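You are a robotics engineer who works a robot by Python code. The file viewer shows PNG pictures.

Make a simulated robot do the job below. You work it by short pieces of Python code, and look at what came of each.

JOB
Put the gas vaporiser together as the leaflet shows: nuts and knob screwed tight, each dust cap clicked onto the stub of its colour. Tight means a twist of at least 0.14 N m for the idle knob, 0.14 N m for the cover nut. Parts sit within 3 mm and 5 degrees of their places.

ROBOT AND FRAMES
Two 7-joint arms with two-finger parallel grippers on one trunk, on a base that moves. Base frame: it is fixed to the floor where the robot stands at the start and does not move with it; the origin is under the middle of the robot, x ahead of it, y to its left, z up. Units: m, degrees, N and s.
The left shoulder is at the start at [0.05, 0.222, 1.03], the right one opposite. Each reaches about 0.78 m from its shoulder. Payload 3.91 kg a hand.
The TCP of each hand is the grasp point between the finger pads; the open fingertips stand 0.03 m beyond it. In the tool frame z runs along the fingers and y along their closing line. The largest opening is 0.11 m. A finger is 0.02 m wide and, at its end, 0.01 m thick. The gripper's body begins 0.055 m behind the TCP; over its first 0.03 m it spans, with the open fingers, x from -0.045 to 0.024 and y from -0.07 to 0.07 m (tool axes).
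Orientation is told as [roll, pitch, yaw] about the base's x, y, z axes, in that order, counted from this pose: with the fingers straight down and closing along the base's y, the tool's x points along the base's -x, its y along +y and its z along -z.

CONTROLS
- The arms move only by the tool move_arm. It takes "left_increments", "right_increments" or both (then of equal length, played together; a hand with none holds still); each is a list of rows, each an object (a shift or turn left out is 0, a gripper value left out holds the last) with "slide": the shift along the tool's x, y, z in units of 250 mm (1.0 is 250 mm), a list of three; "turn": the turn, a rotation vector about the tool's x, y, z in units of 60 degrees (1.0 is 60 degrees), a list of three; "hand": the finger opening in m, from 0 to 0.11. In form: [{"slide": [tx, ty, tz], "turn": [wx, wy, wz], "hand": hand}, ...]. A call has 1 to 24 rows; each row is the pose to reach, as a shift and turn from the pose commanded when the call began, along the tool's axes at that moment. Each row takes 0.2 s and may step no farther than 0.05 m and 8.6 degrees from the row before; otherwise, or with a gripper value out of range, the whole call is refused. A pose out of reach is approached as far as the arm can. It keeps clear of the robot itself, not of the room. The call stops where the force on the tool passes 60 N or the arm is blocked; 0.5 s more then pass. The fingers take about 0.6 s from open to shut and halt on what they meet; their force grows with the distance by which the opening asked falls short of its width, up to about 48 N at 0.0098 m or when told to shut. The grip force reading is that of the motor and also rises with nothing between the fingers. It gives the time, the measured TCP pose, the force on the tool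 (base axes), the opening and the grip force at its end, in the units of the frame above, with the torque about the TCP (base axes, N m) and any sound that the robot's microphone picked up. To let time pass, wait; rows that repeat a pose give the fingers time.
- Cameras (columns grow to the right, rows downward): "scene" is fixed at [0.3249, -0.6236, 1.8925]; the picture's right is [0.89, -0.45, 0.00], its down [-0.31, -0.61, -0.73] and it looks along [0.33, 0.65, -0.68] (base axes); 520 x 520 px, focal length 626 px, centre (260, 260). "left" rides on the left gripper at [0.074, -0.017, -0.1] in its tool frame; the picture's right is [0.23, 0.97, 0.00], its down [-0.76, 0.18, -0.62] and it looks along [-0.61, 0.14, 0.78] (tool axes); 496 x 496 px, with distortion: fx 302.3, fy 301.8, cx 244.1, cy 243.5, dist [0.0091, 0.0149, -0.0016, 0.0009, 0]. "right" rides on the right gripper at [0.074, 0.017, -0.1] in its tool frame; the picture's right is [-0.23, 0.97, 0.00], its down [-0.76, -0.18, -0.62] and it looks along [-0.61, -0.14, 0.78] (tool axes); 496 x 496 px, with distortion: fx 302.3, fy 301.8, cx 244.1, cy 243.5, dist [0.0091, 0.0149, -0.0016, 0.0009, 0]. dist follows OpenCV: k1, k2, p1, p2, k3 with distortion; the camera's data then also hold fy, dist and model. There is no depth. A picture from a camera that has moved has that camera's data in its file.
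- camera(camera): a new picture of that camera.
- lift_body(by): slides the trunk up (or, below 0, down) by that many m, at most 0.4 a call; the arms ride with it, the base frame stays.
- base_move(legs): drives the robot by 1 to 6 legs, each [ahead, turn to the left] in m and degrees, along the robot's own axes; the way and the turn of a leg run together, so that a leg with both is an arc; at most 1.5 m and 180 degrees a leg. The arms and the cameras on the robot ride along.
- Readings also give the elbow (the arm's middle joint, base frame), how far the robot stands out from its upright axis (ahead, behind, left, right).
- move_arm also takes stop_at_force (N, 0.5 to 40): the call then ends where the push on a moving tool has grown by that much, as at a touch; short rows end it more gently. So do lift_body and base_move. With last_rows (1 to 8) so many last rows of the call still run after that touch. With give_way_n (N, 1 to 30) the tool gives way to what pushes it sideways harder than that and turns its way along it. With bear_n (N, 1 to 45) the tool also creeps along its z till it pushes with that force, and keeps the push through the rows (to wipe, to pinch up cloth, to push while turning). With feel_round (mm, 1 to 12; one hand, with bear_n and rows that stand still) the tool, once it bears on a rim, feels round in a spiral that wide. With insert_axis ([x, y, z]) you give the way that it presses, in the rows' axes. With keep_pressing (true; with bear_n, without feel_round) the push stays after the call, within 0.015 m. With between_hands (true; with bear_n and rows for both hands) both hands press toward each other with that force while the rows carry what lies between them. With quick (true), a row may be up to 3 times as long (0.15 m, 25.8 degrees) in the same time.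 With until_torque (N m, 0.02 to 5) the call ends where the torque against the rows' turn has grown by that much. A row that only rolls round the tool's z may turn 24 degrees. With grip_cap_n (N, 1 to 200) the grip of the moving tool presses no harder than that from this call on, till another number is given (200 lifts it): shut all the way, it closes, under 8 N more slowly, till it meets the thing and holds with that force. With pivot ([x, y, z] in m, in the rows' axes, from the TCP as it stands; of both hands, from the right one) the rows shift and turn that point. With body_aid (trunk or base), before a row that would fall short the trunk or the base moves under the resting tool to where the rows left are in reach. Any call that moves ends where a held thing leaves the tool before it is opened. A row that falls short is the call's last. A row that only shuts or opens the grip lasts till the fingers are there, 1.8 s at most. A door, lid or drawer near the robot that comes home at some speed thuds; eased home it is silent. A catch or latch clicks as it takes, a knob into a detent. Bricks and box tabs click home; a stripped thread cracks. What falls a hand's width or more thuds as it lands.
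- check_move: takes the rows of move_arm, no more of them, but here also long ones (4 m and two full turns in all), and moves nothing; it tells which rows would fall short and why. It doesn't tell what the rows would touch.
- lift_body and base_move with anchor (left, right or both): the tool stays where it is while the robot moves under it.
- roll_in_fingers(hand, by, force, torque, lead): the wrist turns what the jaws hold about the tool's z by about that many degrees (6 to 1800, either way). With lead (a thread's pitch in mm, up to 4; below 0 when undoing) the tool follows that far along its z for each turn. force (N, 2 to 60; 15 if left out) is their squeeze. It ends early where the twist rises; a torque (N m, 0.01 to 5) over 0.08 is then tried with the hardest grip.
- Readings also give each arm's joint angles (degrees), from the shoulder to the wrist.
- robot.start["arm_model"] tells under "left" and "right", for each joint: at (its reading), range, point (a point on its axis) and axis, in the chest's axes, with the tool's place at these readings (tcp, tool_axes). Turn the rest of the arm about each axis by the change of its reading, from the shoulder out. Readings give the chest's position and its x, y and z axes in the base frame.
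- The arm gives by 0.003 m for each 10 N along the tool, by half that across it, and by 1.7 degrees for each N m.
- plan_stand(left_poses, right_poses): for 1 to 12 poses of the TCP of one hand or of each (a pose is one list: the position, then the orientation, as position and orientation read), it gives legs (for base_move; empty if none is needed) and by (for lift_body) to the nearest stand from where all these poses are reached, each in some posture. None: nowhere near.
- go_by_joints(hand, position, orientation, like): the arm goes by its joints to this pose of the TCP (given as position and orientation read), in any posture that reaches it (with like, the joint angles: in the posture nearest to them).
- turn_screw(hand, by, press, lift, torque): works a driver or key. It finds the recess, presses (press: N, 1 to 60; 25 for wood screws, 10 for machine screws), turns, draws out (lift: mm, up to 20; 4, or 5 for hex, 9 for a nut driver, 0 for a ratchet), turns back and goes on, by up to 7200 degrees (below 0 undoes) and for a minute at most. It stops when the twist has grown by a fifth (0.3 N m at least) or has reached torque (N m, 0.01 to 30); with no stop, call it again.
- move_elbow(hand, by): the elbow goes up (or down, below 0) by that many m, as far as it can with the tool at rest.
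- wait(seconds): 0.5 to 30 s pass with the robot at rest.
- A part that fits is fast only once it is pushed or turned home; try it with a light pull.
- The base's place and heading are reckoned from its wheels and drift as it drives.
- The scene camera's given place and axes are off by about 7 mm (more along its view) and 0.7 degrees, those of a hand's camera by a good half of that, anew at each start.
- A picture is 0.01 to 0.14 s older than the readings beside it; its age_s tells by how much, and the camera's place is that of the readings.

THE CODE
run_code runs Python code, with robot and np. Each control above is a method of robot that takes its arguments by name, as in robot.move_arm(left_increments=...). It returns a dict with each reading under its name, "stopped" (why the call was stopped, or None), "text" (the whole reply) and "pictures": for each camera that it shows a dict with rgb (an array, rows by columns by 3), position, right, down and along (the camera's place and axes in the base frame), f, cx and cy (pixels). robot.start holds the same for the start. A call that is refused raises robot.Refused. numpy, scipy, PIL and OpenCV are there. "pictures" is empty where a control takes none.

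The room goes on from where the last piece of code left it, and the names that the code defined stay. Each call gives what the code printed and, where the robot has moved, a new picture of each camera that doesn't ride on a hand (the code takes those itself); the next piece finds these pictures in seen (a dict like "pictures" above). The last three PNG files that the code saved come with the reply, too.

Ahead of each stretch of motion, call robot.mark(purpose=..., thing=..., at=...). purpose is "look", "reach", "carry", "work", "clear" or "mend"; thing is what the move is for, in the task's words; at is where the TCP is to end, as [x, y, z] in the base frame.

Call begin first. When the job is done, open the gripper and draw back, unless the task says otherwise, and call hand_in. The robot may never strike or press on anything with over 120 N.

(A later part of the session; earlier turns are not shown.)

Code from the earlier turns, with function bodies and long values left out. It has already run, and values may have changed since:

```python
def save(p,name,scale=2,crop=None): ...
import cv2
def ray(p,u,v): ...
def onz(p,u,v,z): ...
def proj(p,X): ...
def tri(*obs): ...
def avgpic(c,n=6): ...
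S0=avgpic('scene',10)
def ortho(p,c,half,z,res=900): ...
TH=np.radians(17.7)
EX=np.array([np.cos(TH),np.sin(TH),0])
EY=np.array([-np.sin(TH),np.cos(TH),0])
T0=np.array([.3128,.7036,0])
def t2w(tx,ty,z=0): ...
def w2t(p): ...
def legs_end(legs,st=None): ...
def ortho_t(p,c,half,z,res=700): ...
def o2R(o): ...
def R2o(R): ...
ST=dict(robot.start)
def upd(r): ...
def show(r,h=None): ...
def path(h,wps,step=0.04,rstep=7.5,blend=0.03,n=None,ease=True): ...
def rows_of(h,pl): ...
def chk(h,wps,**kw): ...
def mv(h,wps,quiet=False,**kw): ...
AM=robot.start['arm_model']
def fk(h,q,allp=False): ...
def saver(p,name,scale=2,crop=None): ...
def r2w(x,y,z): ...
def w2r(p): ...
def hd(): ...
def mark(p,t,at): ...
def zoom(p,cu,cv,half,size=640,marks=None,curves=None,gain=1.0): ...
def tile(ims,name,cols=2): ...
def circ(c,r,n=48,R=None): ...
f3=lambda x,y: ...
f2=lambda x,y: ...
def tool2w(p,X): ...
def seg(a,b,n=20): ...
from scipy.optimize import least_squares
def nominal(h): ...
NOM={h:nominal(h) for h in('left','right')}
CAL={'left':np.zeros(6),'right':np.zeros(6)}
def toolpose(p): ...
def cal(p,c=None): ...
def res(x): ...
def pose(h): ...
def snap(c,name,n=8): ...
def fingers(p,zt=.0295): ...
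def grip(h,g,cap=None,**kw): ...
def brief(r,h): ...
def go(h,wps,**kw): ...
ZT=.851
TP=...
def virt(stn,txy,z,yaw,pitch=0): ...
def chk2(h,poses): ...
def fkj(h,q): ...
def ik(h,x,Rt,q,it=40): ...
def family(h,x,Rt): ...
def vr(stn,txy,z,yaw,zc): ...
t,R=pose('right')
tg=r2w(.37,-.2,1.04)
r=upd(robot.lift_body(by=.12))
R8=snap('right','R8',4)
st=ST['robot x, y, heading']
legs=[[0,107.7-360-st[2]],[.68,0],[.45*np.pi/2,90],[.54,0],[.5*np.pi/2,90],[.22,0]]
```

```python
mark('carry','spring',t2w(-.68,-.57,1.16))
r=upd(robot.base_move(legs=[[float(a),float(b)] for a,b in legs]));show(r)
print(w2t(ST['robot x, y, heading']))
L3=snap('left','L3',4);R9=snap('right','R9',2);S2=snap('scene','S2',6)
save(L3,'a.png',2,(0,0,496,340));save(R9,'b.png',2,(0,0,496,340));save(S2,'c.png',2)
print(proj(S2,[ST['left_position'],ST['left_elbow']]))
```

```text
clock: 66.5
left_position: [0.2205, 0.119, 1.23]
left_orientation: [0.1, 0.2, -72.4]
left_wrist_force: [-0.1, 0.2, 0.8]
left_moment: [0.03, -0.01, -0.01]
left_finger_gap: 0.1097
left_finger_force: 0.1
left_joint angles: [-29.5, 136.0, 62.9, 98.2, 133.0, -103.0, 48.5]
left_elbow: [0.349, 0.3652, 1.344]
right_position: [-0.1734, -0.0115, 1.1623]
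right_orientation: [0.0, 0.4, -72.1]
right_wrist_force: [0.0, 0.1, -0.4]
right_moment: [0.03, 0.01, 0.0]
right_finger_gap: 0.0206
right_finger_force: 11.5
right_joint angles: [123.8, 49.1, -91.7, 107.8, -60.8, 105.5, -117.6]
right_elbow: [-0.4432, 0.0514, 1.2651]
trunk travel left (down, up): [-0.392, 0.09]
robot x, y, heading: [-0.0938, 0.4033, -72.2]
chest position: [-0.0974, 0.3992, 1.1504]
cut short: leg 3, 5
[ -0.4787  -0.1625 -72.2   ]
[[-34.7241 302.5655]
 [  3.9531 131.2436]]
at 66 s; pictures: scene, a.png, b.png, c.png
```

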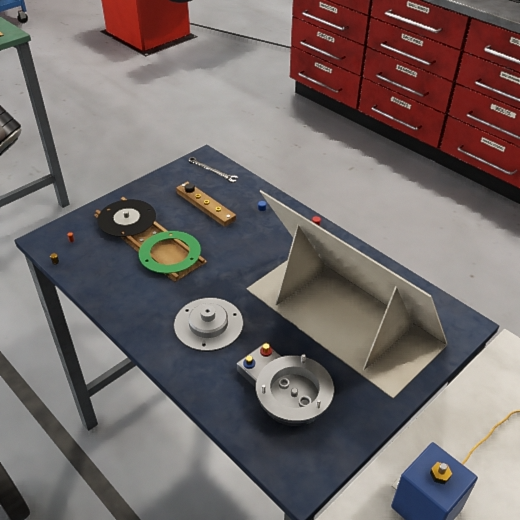

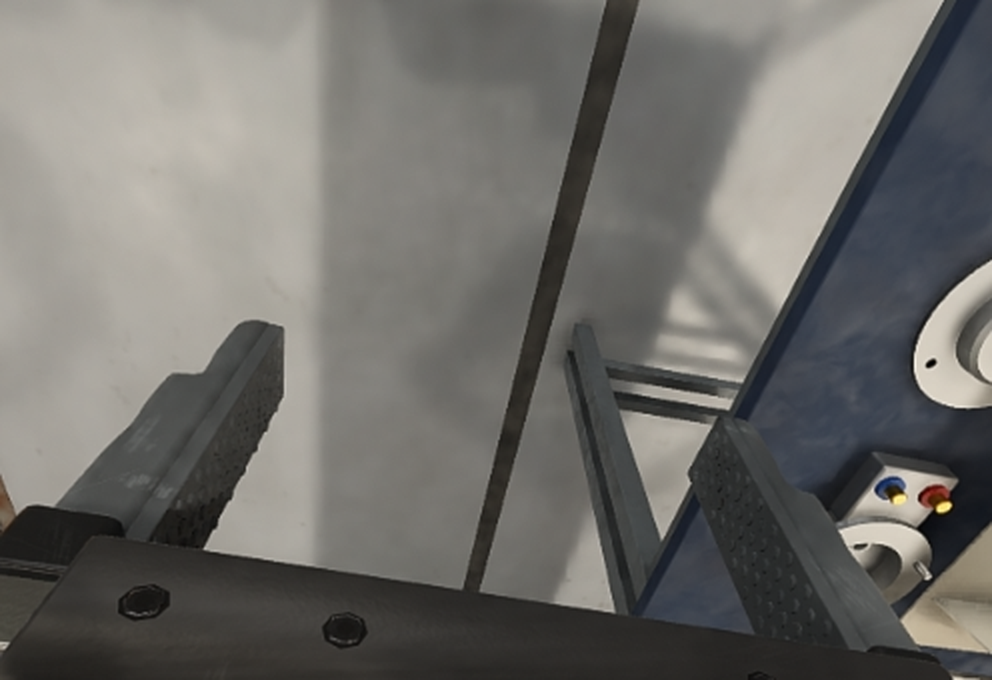

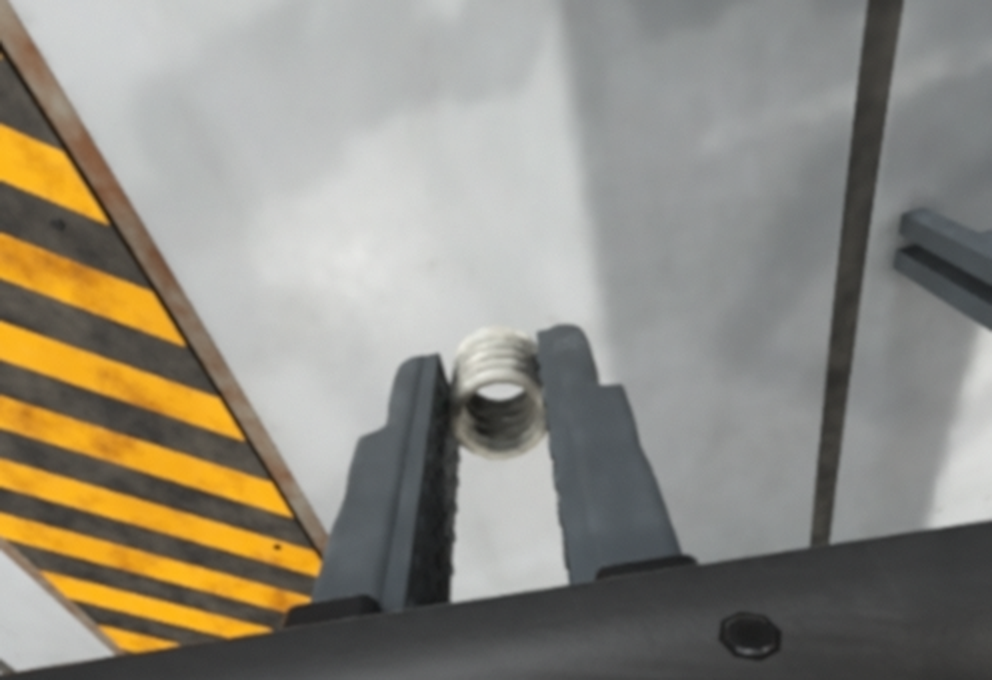

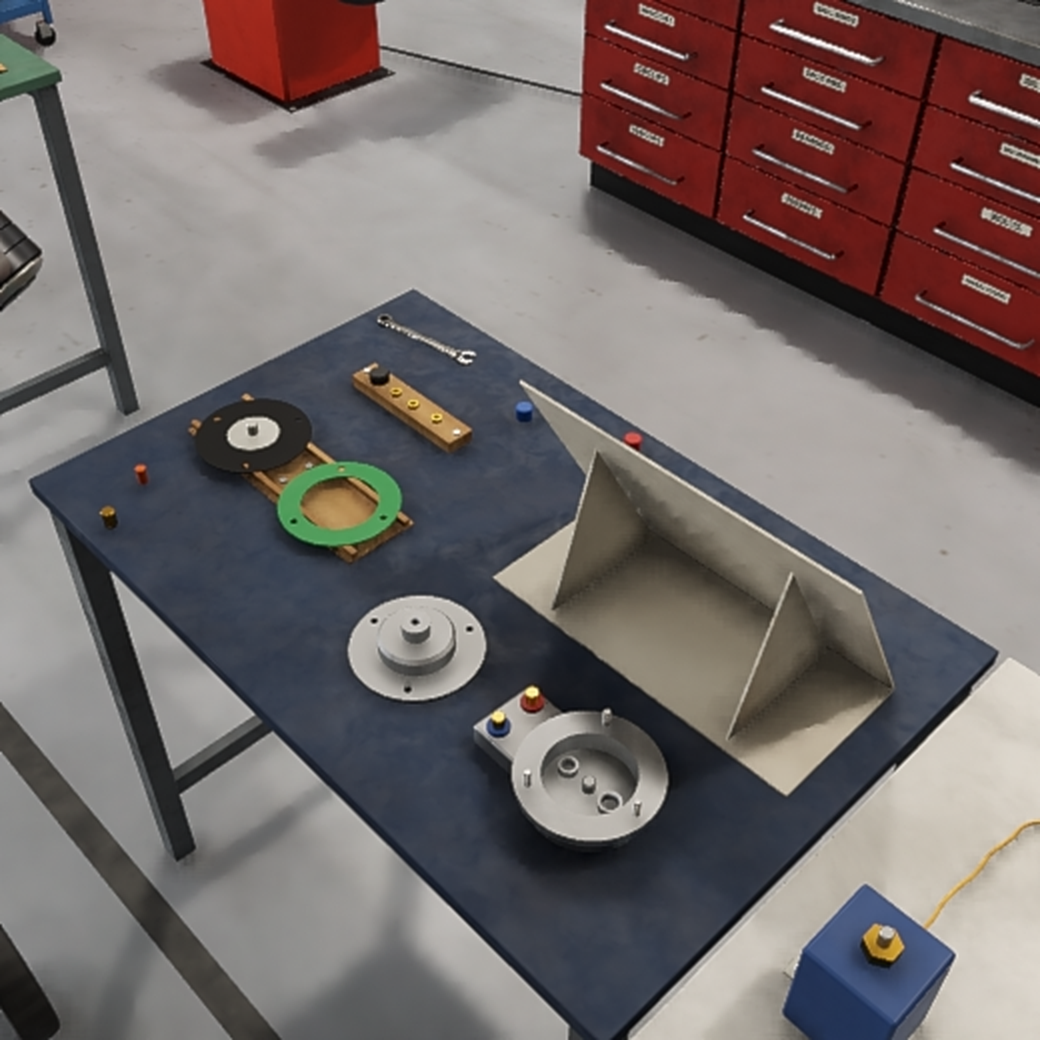

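```python
a=w2t(onz(L3,967/2,0,ZT));b=w2t(onz(L3,748/2,418/2,ZT));print(a,b,np.degrees(np.arctan2(a[0]-b[0],a[1]-b[1])))
print('blue',w2t(onz(L3,898/2,497/2,ZT+.05)),w2t(onz(S0,249.2,358.7,ZT+.05)))
print('red',w2t(onz(L3,943/2,506/2,ZT+.05)),w2t(onz(S0,266,346,ZT+.05)))
print('hole',w2t(onz(L3,931/2,363/2,ZT+.004)),w2t(onz(S0,203.8,344.5,ZT+.004)))
print('edge',w2t(onz(S0,15,242,ZT)),w2t(onz(S0,305,524,ZT)))
```

```text
[ 0.0001 -0.3939  0.851 ] [ 0.018  -0.6916  0.851 ] -3.4409679557545614
blue [ 0.16   -0.7147  0.901 ] [ 0.1317 -0.7002  0.901 ]
red [ 0.2063 -0.7153  0.901 ] [ 0.1782 -0.7006  0.901 ]
hole [ 0.1402 -0.6056  0.855 ] [ 0.1131 -0.5793  0.855 ]
edge [-0.0102  0.0051  0.851 ] [-0.0142 -0.9887  0.851 ]
at 66 s; pictures: none, as the robot has not moved
```

```python
mark('carry','spring',t2w(.08,-.9,1.16))
r=upd(robot.base_move(legs=[[.125,0],[.337*np.radians(74),74]]));show(r)
print(w2t(ST['robot x, y, heading']))
L4=snap('left','L4',6);R10=snap('right','R10',6)
save(L4,'a.png',2,(0,0,496,340));save(R10,'b.png',2,(0,0,496,340))
```

```text
clock: 71.1
left_position: [0.6329, 0.2541, 1.2296]
left_orientation: [0.1, 0.1, -1.0]
left_wrist_force: [-0.2, 0.9, 0.6]
left_moment: [-0.03, 0.01, 0.0]
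left_finger_gap: 0.1097
left_finger_force: 0.1
left_joint angles: [-29.5, 136.0, 62.8, 98.2, 133.0, -103.0, 48.4]
left_elbow: [0.4415, 0.4558, 1.3426]
right_position: [0.631, -0.1618, 1.1615]
right_orientation: [0.0, 0.2, -0.7]
right_wrist_force: [0.3, -0.2, -0.4]
right_moment: [-0.03, -0.01, -0.03]
right_finger_gap: 0.0206
right_finger_force: 11.8
right_joint angles: [123.7, 49.2, -91.6, 107.8, -60.8, 105.6, -117.6]
right_elbow: [0.4821, -0.3977, 1.2672]
trunk travel left (down, up): [-0.392, 0.09]
robot x, y, heading: [0.2626, 0.0418, -1.0]
chest position: [0.2666, 0.043, 1.1506]
cut short: leg 2
[-0.249  -0.6152 -1.    ]
at 71 s; pictures: scene, a.png, b.png
```

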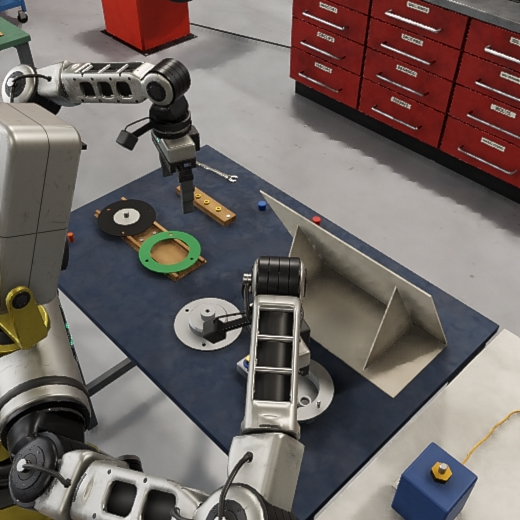

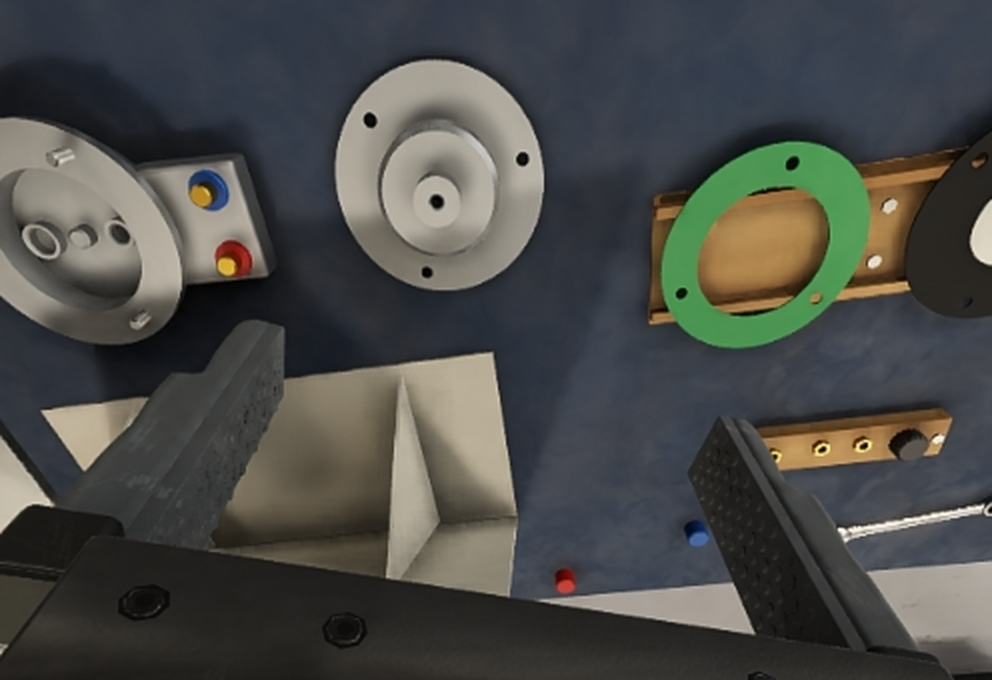

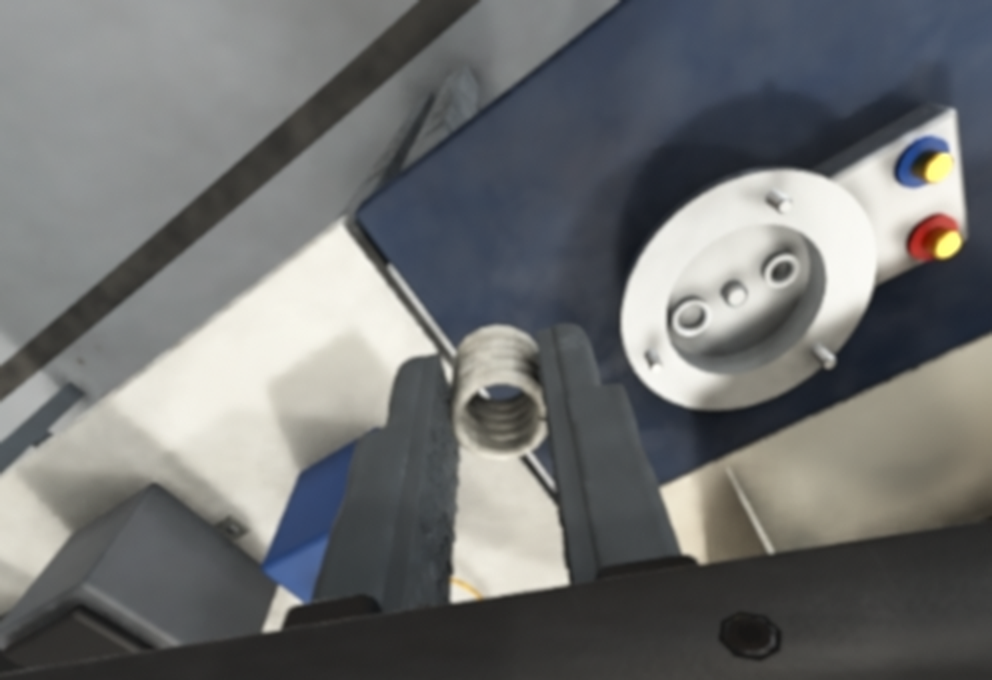

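```python
sa=lambda x,y:(80+x/6,140+y/6);sb=lambda x,y:(165+x/6,280+y/6);sc=lambda x,y:(230+x/4,170+y/4)
LM=[(sb(233,388),(370,120),.004),(sb(132,182),(523,159),.004),(sb(419,207),(427,272),.004),
(sa(401,723),(793,163),.02),(sa(544,567),(816,298),.02),(sa(670,712),(681,293),.02),(sa(659,281),(910,446),.035),
(sc(128,135),(697,536),.02),(sc(346,196),(566,585),.02),(sb(505,471),(202,196),.05),(sb(606,396),(227,266),.05)]
A=np.array([onz(S0,*s,ZT+h)[:2] for s,l,h in LM]);B=np.array([onz(L4,l[0]/2,l[1]/2,ZT+h)[:2] for s,l,h in LM])
def rigid2(A,B):
    a=A-A.mean(0);b=B-B.mean(0);th=np.arctan2((a[:,0]*b[:,1]-a[:,1]*b[:,0]).sum(),(a*b).sum());M=np.array([[np.cos(th),-np.sin(th)],[np.sin(th),np.cos(th)]])
    t=B.mean(0)-M@A.mean(0);return th,M,t,B-(A@M.T+t)
th,M,tt,e=rigid2(A,B);print(np.degrees(th),tt,(e*1000).round(1).T)
T0s,THs=T0.copy(),TH
def setframe(T,th_):
    global T0,TH,EX,EY
    T0=np.array([T[0],T[1],0]);TH=th_;EX=np.array([np.cos(TH),np.sin(TH),0]);EY=np.array([-np.sin(TH),np.cos(TH),0])
TP['valve']=tuple(w2t(onz(S0,70.3,234.5,ZT+.024))[:2]);TP['filter']=tuple(w2t(onz(S0,53.7,256,ZT+.02))[:2])
setframe(M@T0[:2]+tt,TH+th)
stn=(*w2t(ST['chest position'])[:2],hd()-np.degrees(TH));print(stn,np.degrees(TH),TP)
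TP['bigsock']=(.151,-.835)
for k in ['valve','filter','diaph','gasket','cover','body','bigsock']:
    F=family('left',*vr(stn,TP[k],.92,0,1.15));s=f'{k:8s}'
    for fam in (0,1):
        G=[f for f in F if (f[0][1]>90)==fam and f[1][2]+1.15>1.0 and f[0][4]>0]
        if G:
            b=max(G,key=lambda f:f[2]);s+=f' | m={b[2]:4.0f} ez={b[1][2]+1.15:.2f} {b[0].round().astype(int)}'
    print(s)
tile([zoom(L4,125,195,50,curves=fingers(L4),gain=1.5),zoom(L4,375,240,50,curves=fingers(L4),gain=1.5),zoom(L3,125,195,50),zoom(L3,375,240,50)],'a.png')
```

```text
2.3407745658369326 [ 0.0456 -0.0349] [[ 1.   1.8  0.8  2.4  1.8  1.2 -1.6 -3.2 -4.7  0.5 -0.1]
 [-0.7 -1.5 -0.3 -0.2 -1.3  0.2 -5.9 -4.4 -0.7  8.4  6.5]]
(np.float64(-0.277623347676509), np.float64(-0.5776957530643599), np.float64(-21.04077456583693)) 20.04077456583693 {'valve': (np.float64(0.09337609017782225), np.float64(-0.09443839818058601)), 'filter': (np.float64(0.02404118633623529), np.float64(-0.13078496139898355)), 'gasket': (0.233, -0.315), 'diaph': (0.236, -0.132), 'cover': (0.158, -0.542), 'n3': (0.427, -0.27), 'knob': (0.423, -0.162), 'blue': (0.527, -0.333), 'red': (0.584, -0.475), 'body': (0.151, -0.807), 'farstud': (0.16, -0.868)}
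valve    | m=  11 ez=1.05 [ -55   52   70  106   72 -104    1] | m=  25 ez=1.20 [ 70 122 -89 106  96 -72   4]
filter   | m=   5 ez=1.02 [ -55   38   74  123   70 -110    2] | m=  12 ez=1.25 [ 59 135 -89 123  97 -60   7]
diaph    | m=  26 ez=1.12 [-38  81  39  83  83 -89   8] | m=  45 ez=1.20 [  8 102 -30  83 106 -70   7]
gasket   | m=  34 ez=1.16 [ 103   82 -112  104   90  -81   43] | m=  33 ez=1.24 [-33 114  10 104 105 -62  40]
cover    | m=  37 ez=1.17 [  97   50 -106  115   89  -78   86] | m=   6 ez=1.25 [-60 140  45 115 102 -59  84]
body     | m=  21 ez=1.13 [ 86  -2 -91  64  87 -87  87]
bigsock  | m=  15 ez=1.13 [ 85  -8 -91  54  87 -87  83]
at 71 s; pictures: a.png
```

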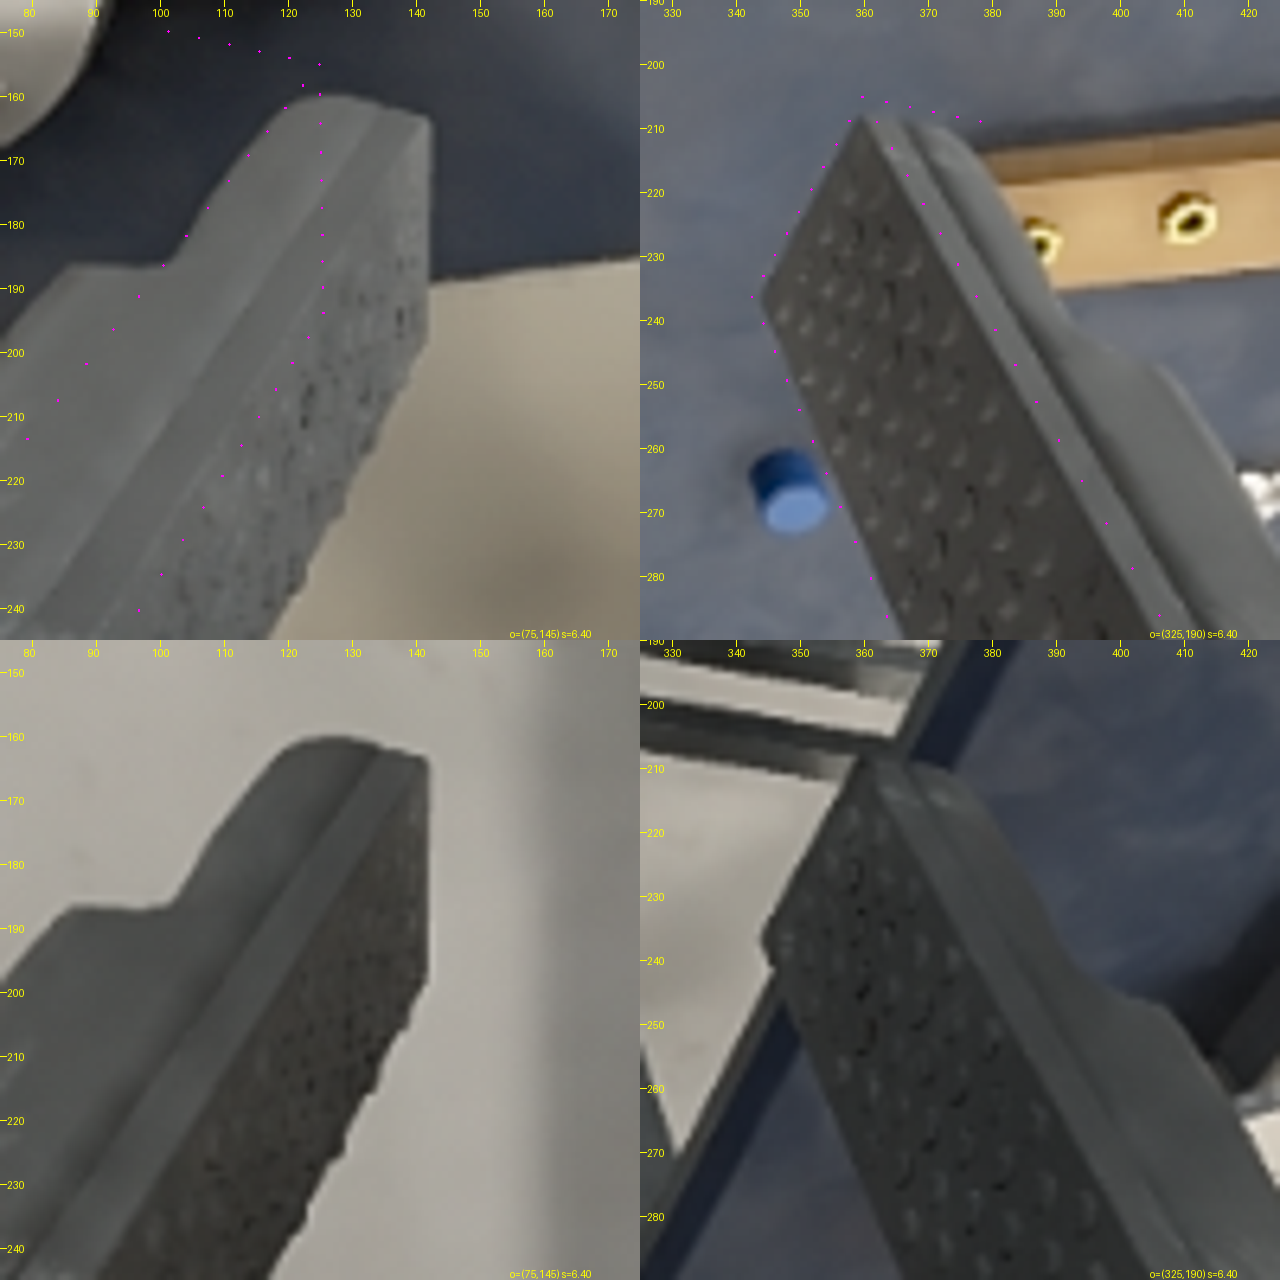

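```python
FL=[(.1097,-1,1,142.2,163.5),(.1097,-1,-1,142,198.5),(.1097,1,1,359.5,207.8),(.1097,1,-1,343.7,236)]
def fres(c,FC,p,go_=.00175):
    q=cal(p,c);return np.ravel([proj(q,tool2w(q,[sx*.01,sy*(g/2+go_),.0295]))[0]-[u,v] for g,sy,sx,u,v in FC])
s=least_squares(lambda x:np.r_[fres(x,FL,L4)/.5,x[3:]/np.radians(.35),x[:3]/.006],np.zeros(6));print(s.x[:3]*1000,np.degrees(s.x[3:]),s.fun.round(1))
CAL['left']=s.x;L4=cal(L4)
B=np.array([onz(L4,l[0]/2,l[1]/2,ZT+h)[:2] for s_,l,h in LM]);th,M,tt,e=rigid2(A[:9],B[:9]);setframe(M@T0s[:2]+tt,THs+th);print(np.degrees(TH),(e*1000).round(1).T)
YT=float(np.degrees(TH))
tg=t2w(*TP['filter'],.98);mark('reach','filter',[tg[0],tg[1],.89])
r=upd(robot.go_by_joints(hand='left',position=[float(x) for x in tg],orientation=[0,0,YT],like=[70,135,-89,123,97,-70,7]));brief(r,'left');print(r['left_elbow'])
L5=snap('left','L5');save(L5,'a.png',2.5,(0,0,496,340));print(proj(L5,t2w(*TP['filter'],ZT+.02)))
```

```text
[ 6.4356 -5.4229 -8.4049] [-0.1393 -0.1406  0.3665] [ 0.4 -0.6 -0.3  0.3  0.1 -0.7 -0.2  1.1 -0.4 -0.4  1.   1.1 -0.9 -1.4]
19.698549613033247 [[-1.6 -0.7 -0.1 -0.6  0.5  0.1 -0.3  1.1  1.7]
 [-3.8 -2.7 -2.6  2.2  2.5  1.8  1.6 -0.1  1.2]]
t 75.6 tcp [0.3959 0.565  0.981 ] [ 0.25 -0.16 19.65] F [0.4, -0.1, -0.1] M [-0.03, 0.01, 0.0] gap 0.1097 0.0 q [70.1, 138.5, -80.7, 123.9, 99.9, -78.3, 6.1] stop None
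[0.128, 0.476, 1.2259]
[[247.9902 146.9833]]
at 76 s; pictures: scene, a.png
```

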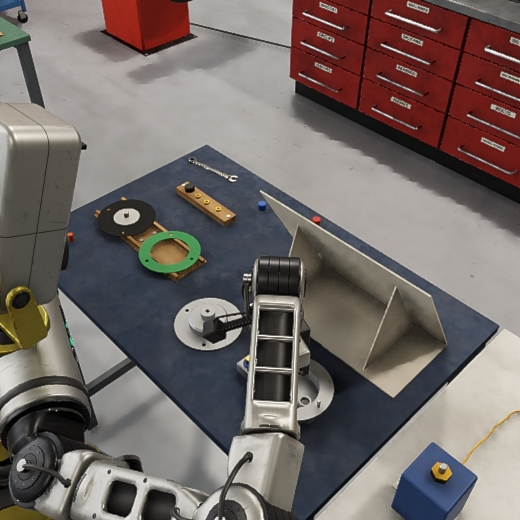

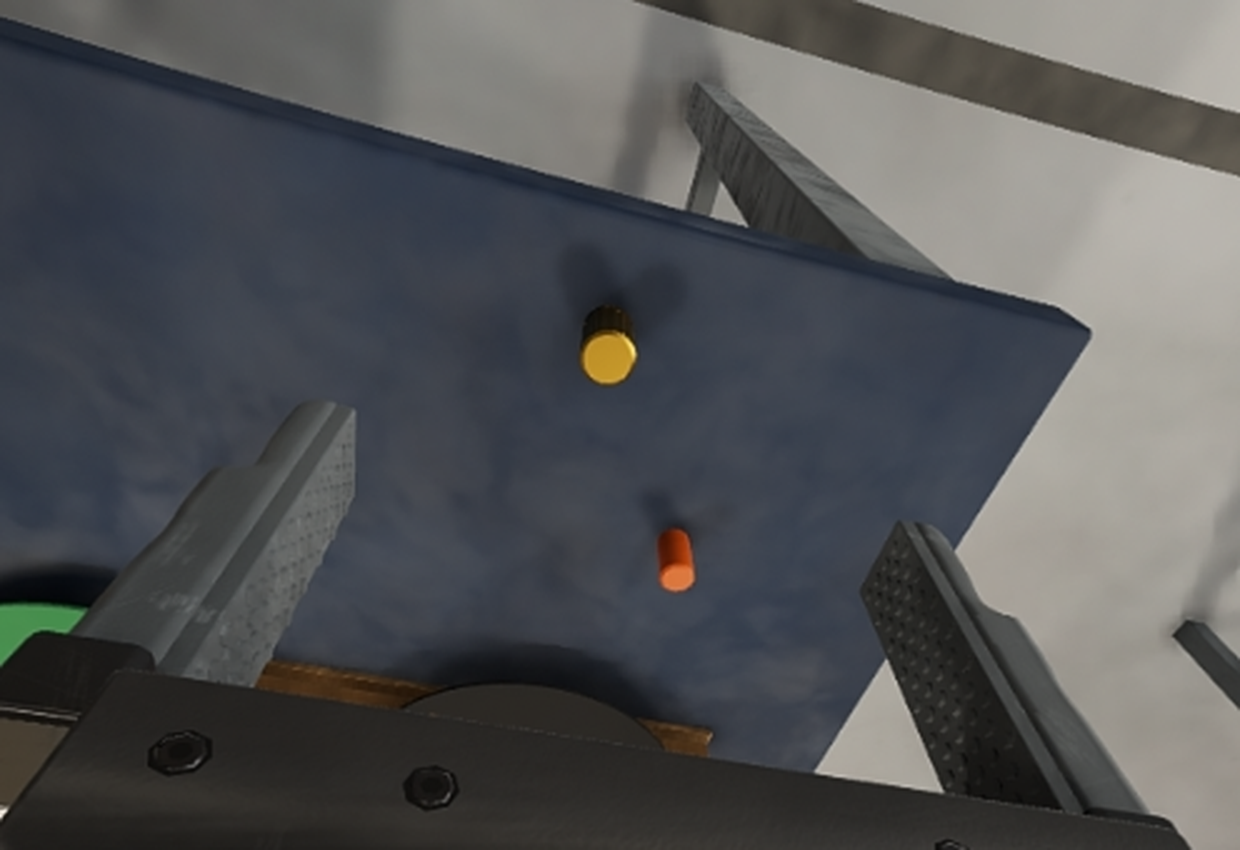

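```python
def go2(wl,wr,kl={},kr={},**kw):
    n=max(len(path('left',wl,**kl)),len(path('right',wr,**kr)))
    r=upd(robot.move_arm(left_increments=rows_of('left',path('left',wl,n=n,**kl)),right_increments=rows_of('right',path('right',wr,n=n,**kr)),**kw))
    brief(r,'left');brief(r,'right');return r
def Y(rel,pitch=0): return o2R([0,pitch,YT+rel])
fi=onz(L5,608/2.5,358/2.5,ZT+.022);print(fi,w2t(fi))
mark('reach','filter',[fi[0],fi[1],.89])
r=go2([([fi[0],fi[1],.92],Y(0),.036)],[(t2w(0.03,-1.06,1.13),Y(-90))])
L6=snap('left','L6');save(L6,'a.png',2.5,(0,0,496,340))
tile([zoom(L5,243,138,20,gain=1.5),zoom(L5,270,224,20,gain=1.3),zoom(L6,*proj(L6,fi-[0,0,.01])[0],30,gain=1.5),zoom(L6,250,200,64,curves=fingers(L6),gain=1.5)],'b.png')
```

```text
[0.3961 0.5601 0.873 ] [ 0.0213 -0.135   0.873 ]
t 78.3 tcp [0.3969 0.5603 0.9204] [-0.13  0.27 19.59] F [0.0, -0.7, -0.2] M [0.02, -0.01, -0.01] gap 0.0359 0.0 q [70.5, 134.9, -92.8, 124.2, 92.3, -68.7, 8.9] stop None
    left joints allow a turn about the tool's z of: [180.0, -160.0]
    right joints allow a turn about the tool's z of: [260.0, -90.0]
t 78.3 tcp [ 0.717  -0.3084  1.13  ] [ -0.04  -0.12 -70.51] F [-0.3, -0.3, -0.6] M [0.0, -0.03, 0.04] gap 0.0206 11.5 q [121.2, 57.2, -102.0, 86.1, -74.2, 105.6, -80.9] stop None
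    left joints allow a turn about the tool's z of: [180.0, -160.0]
    right joints allow a turn about the tool's z of: [260.0, -90.0]
at 78 s; pictures: scene, a.png, b.png
```

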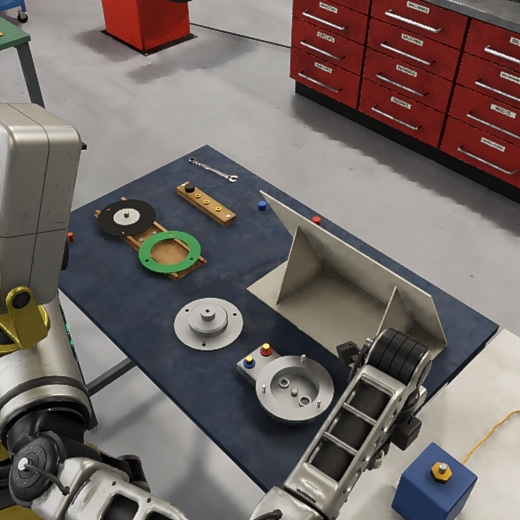

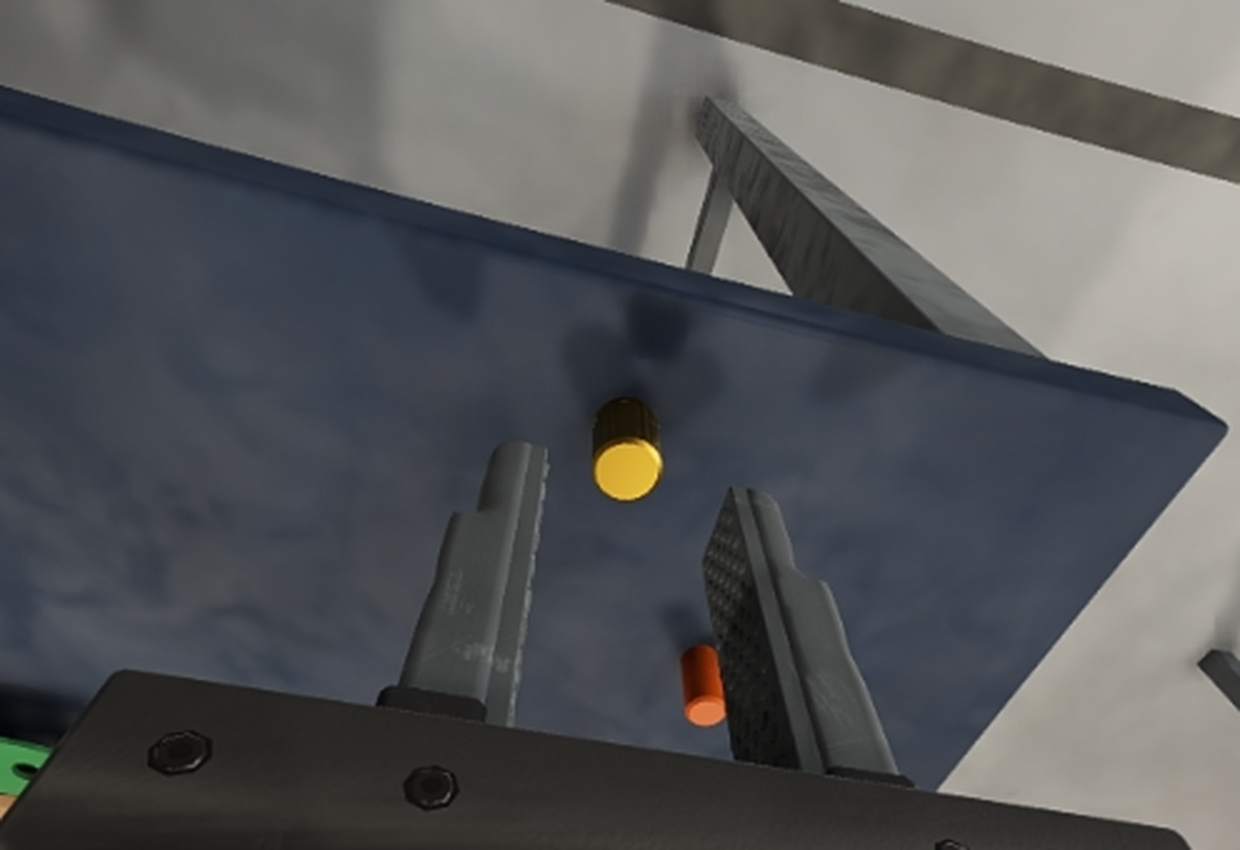

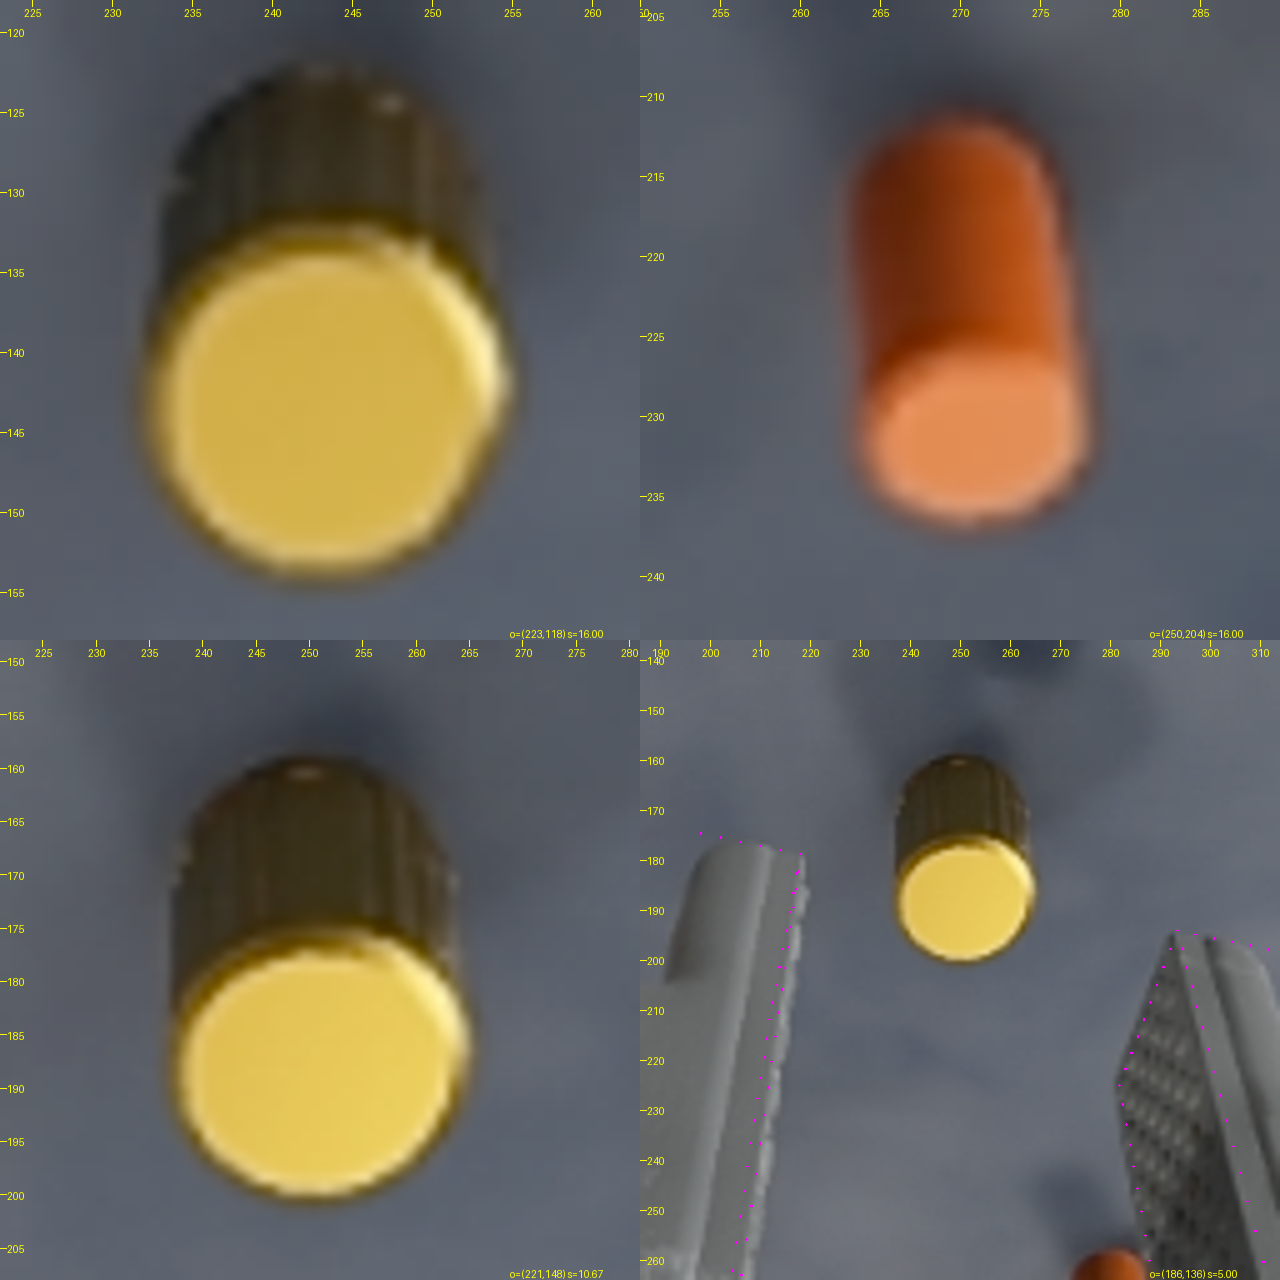

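```python
fi,e=tri((L5,243.2,143.4),(L6,250.7,188.2));print('filter',fi,e)
va,e=tri((L5,270.9,231.2),(L6,282.2,284.3));print('valve',va,e)
print('corner',tri((L5,436.5,133),(L6,491,171)))
for k,(a,b) in {'big':((41,240),(690,317)),'small':((120,232),(783,269)),'post':((79,237),(736,294)),'blue':((202,196),(937,166)),'red':((227,266),(947,244)),'stud1':((53,160),(785,204)),'stud2':((135,325),(831,364))}.items():
    X,e=tri((L4,a[0]/2,a[1]/2),(R10,b[0]/2,b[1]/2));print(k,X,w2t(X),np.round(e[0],4))
def cyl(p,top,r,h): return [proj(p,circ(top,r)),proj(p,circ(np.array(top)-[0,0,h],r))]
tile([zoom(L6,250,180,30,gain=1.5,curves=cyl(L6,fi,.008,.022)),zoom(L6,282,275,25,gain=1.3,curves=cyl(L6,va,.006,.022)),zoom(L4,50,115,64),zoom(R10,375,145,70)],'b.png')
```

```text
filter [0.3943 0.5585 0.8798] [0.00037722330033943327, 0.000377223300339772]
valve [0.4484 0.6213 0.8764] [0.0005367883991161971, 0.00053678839911596]
corner (array([0.317 , 0.6882, 0.8504]), [0.00042685070927991214, 0.0004268507092799457])
big [ 0.7524 -0.0566  0.8763] [ 0.149  -0.8357  0.8763] 0.0007
small [0.7339 0.0004 0.8775] [ 0.1508 -0.7759  0.8775] 0.0005
post [ 0.743  -0.0281  0.8788] [ 0.1497 -0.8058  0.8788] 0.0009
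blue [0.6897 0.0677 0.8975] [ 0.1318 -0.6976  0.8975] 0.001
red [0.7338 0.0812 0.8985] [ 0.1779 -0.6997  0.8985] 0.0009
stud1 [ 0.6836 -0.0141  0.9127] [ 0.0985 -0.7726  0.9127] 0.0009
stud2 [0.7861 0.0182 0.9146] [ 0.2059 -0.7767  0.9146] 0.0003
at 78 s; pictures: b.png
```

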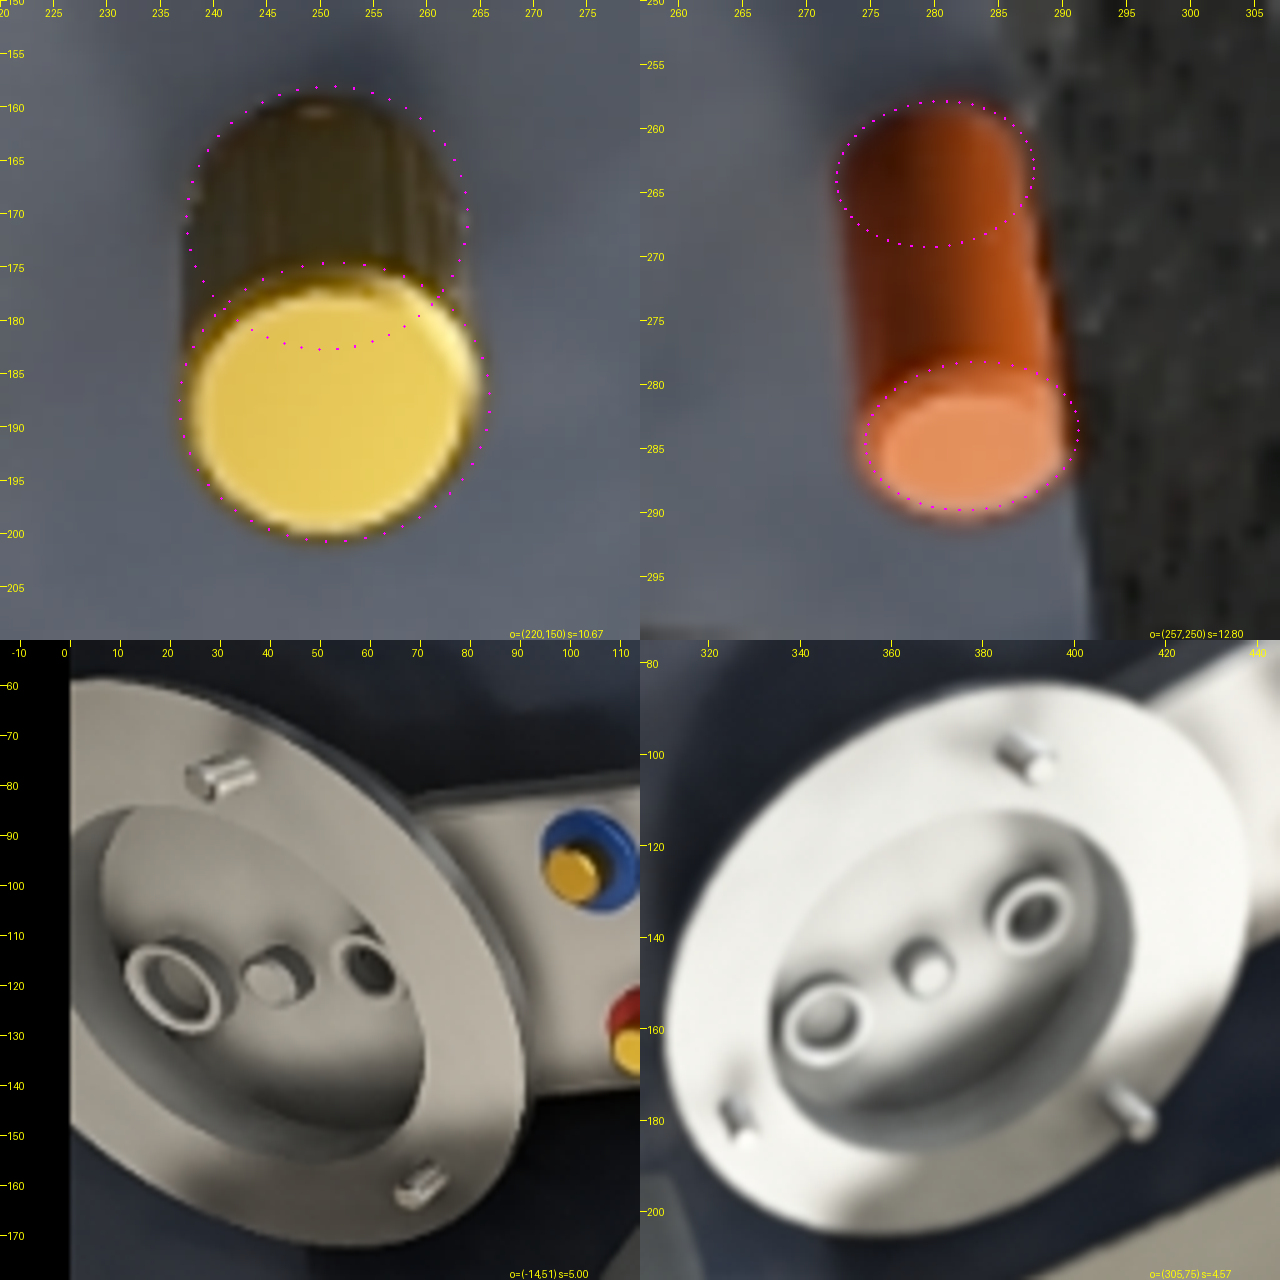

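```python
def withpose(p,t,Rt,c=None):
    c=CAL[p['cam']] if c is None else c;m,M=NOM[p['cam']]
    q=dict(p);q['raw']=p.get('raw',p);Rc=Rt@M@cv2.Rodrigues(np.array(c[3:6],float))[0]
    q.update(tcp=np.array(t),R=Rt,position=t+Rt@(m+c[:3]),right=Rc[:,0],down=Rc[:,1],along=Rc[:,2]);return q
c5=(t2w(*TP['filter'],.98),Y(0))
f0=onz(L5,608/2.5,358/2.5,ZT+.022);tgt=np.array([f0[0],f0[1],.92])
c6=(c5[0]+c5[1]@L5['R'].T@(tgt-L5['tcp']),c5[1]@L5['R'].T@Y(0))
print(c5[0],L5['tcp']);print(c6[0],R2o(c6[1]),L6['tcp'],R2o(L6['R']),ST['left_position'],ST['left_orientation'])
a,b=withpose(L5,*c5),withpose(L6,*c6)
print(tri((a,243.2,143.4),(b,250.7,188.2)),tri((a,270.9,231.3),(b,281.5,285.2)),tri((a,436.5,133),(b,491,171)))
print(tri((L5,243.2,143.4),(L6,250.7,188.2)),tri((L5,270.9,231.3),(L6,281.5,285.2)),tri((L5,436.5,133),(L6,491,171)))
def fkw(h,q):
    x,R=fk(h,q);C=np.array(ST['chest axes']).T;return np.array(ST['chest position'])+C@x,C@R
for q in ([70.1, 138.5, -80.7, 123.9, 99.9, -78.3, 6.1],[70.5, 134.9, -92.8, 124.2, 92.3, -68.7, 8.9]):
    x,R=fkw('left',q);print(x,R2o(R))
# far features show the true change of orientation
tile([zoom(L5,281,42,20),zoom(L6,285,47,20),zoom(L5,432,130,20),zoom(L6,476,165,20)],'b.png')
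```

```text
[0.3972 0.565  0.98  ] [0.3959 0.565  0.981 ]
[0.3973 0.5598 0.919 ] [-0.2466  0.1582 19.75  ] [0.3969 0.5603 0.9204] [-0.1254  0.2678 19.5933] [0.3959, 0.5591, 0.9193] [-0.1, 0.2, 19.8]
(array([0.3967, 0.5591, 0.8743]), [0.000154569897452348, 0.00015456989745228446]) (array([0.4491, 0.6206, 0.8758]), [0.0005347337799432929, 0.000534733779943372]) (array([0.3175, 0.688 , 0.8481]), [3.1273339559891974e-05, 3.127333955986878e-05])
(array([0.3943, 0.5585, 0.8798]), [0.00037722330033943327, 0.000377223300339772]) (array([0.4473, 0.62  , 0.8787]), [0.0008344781496018169, 0.0008344781496017525]) (array([0.317 , 0.6882, 0.8504]), [0.00042685070927991214, 0.0004268507092799457])
[0.3968 0.566  0.9801] [ 0.2032 -0.1407 19.7059]
[0.3972 0.5612 0.9198] [-0.0406  0.166  19.6217]
at 78 s; pictures: b.png
```

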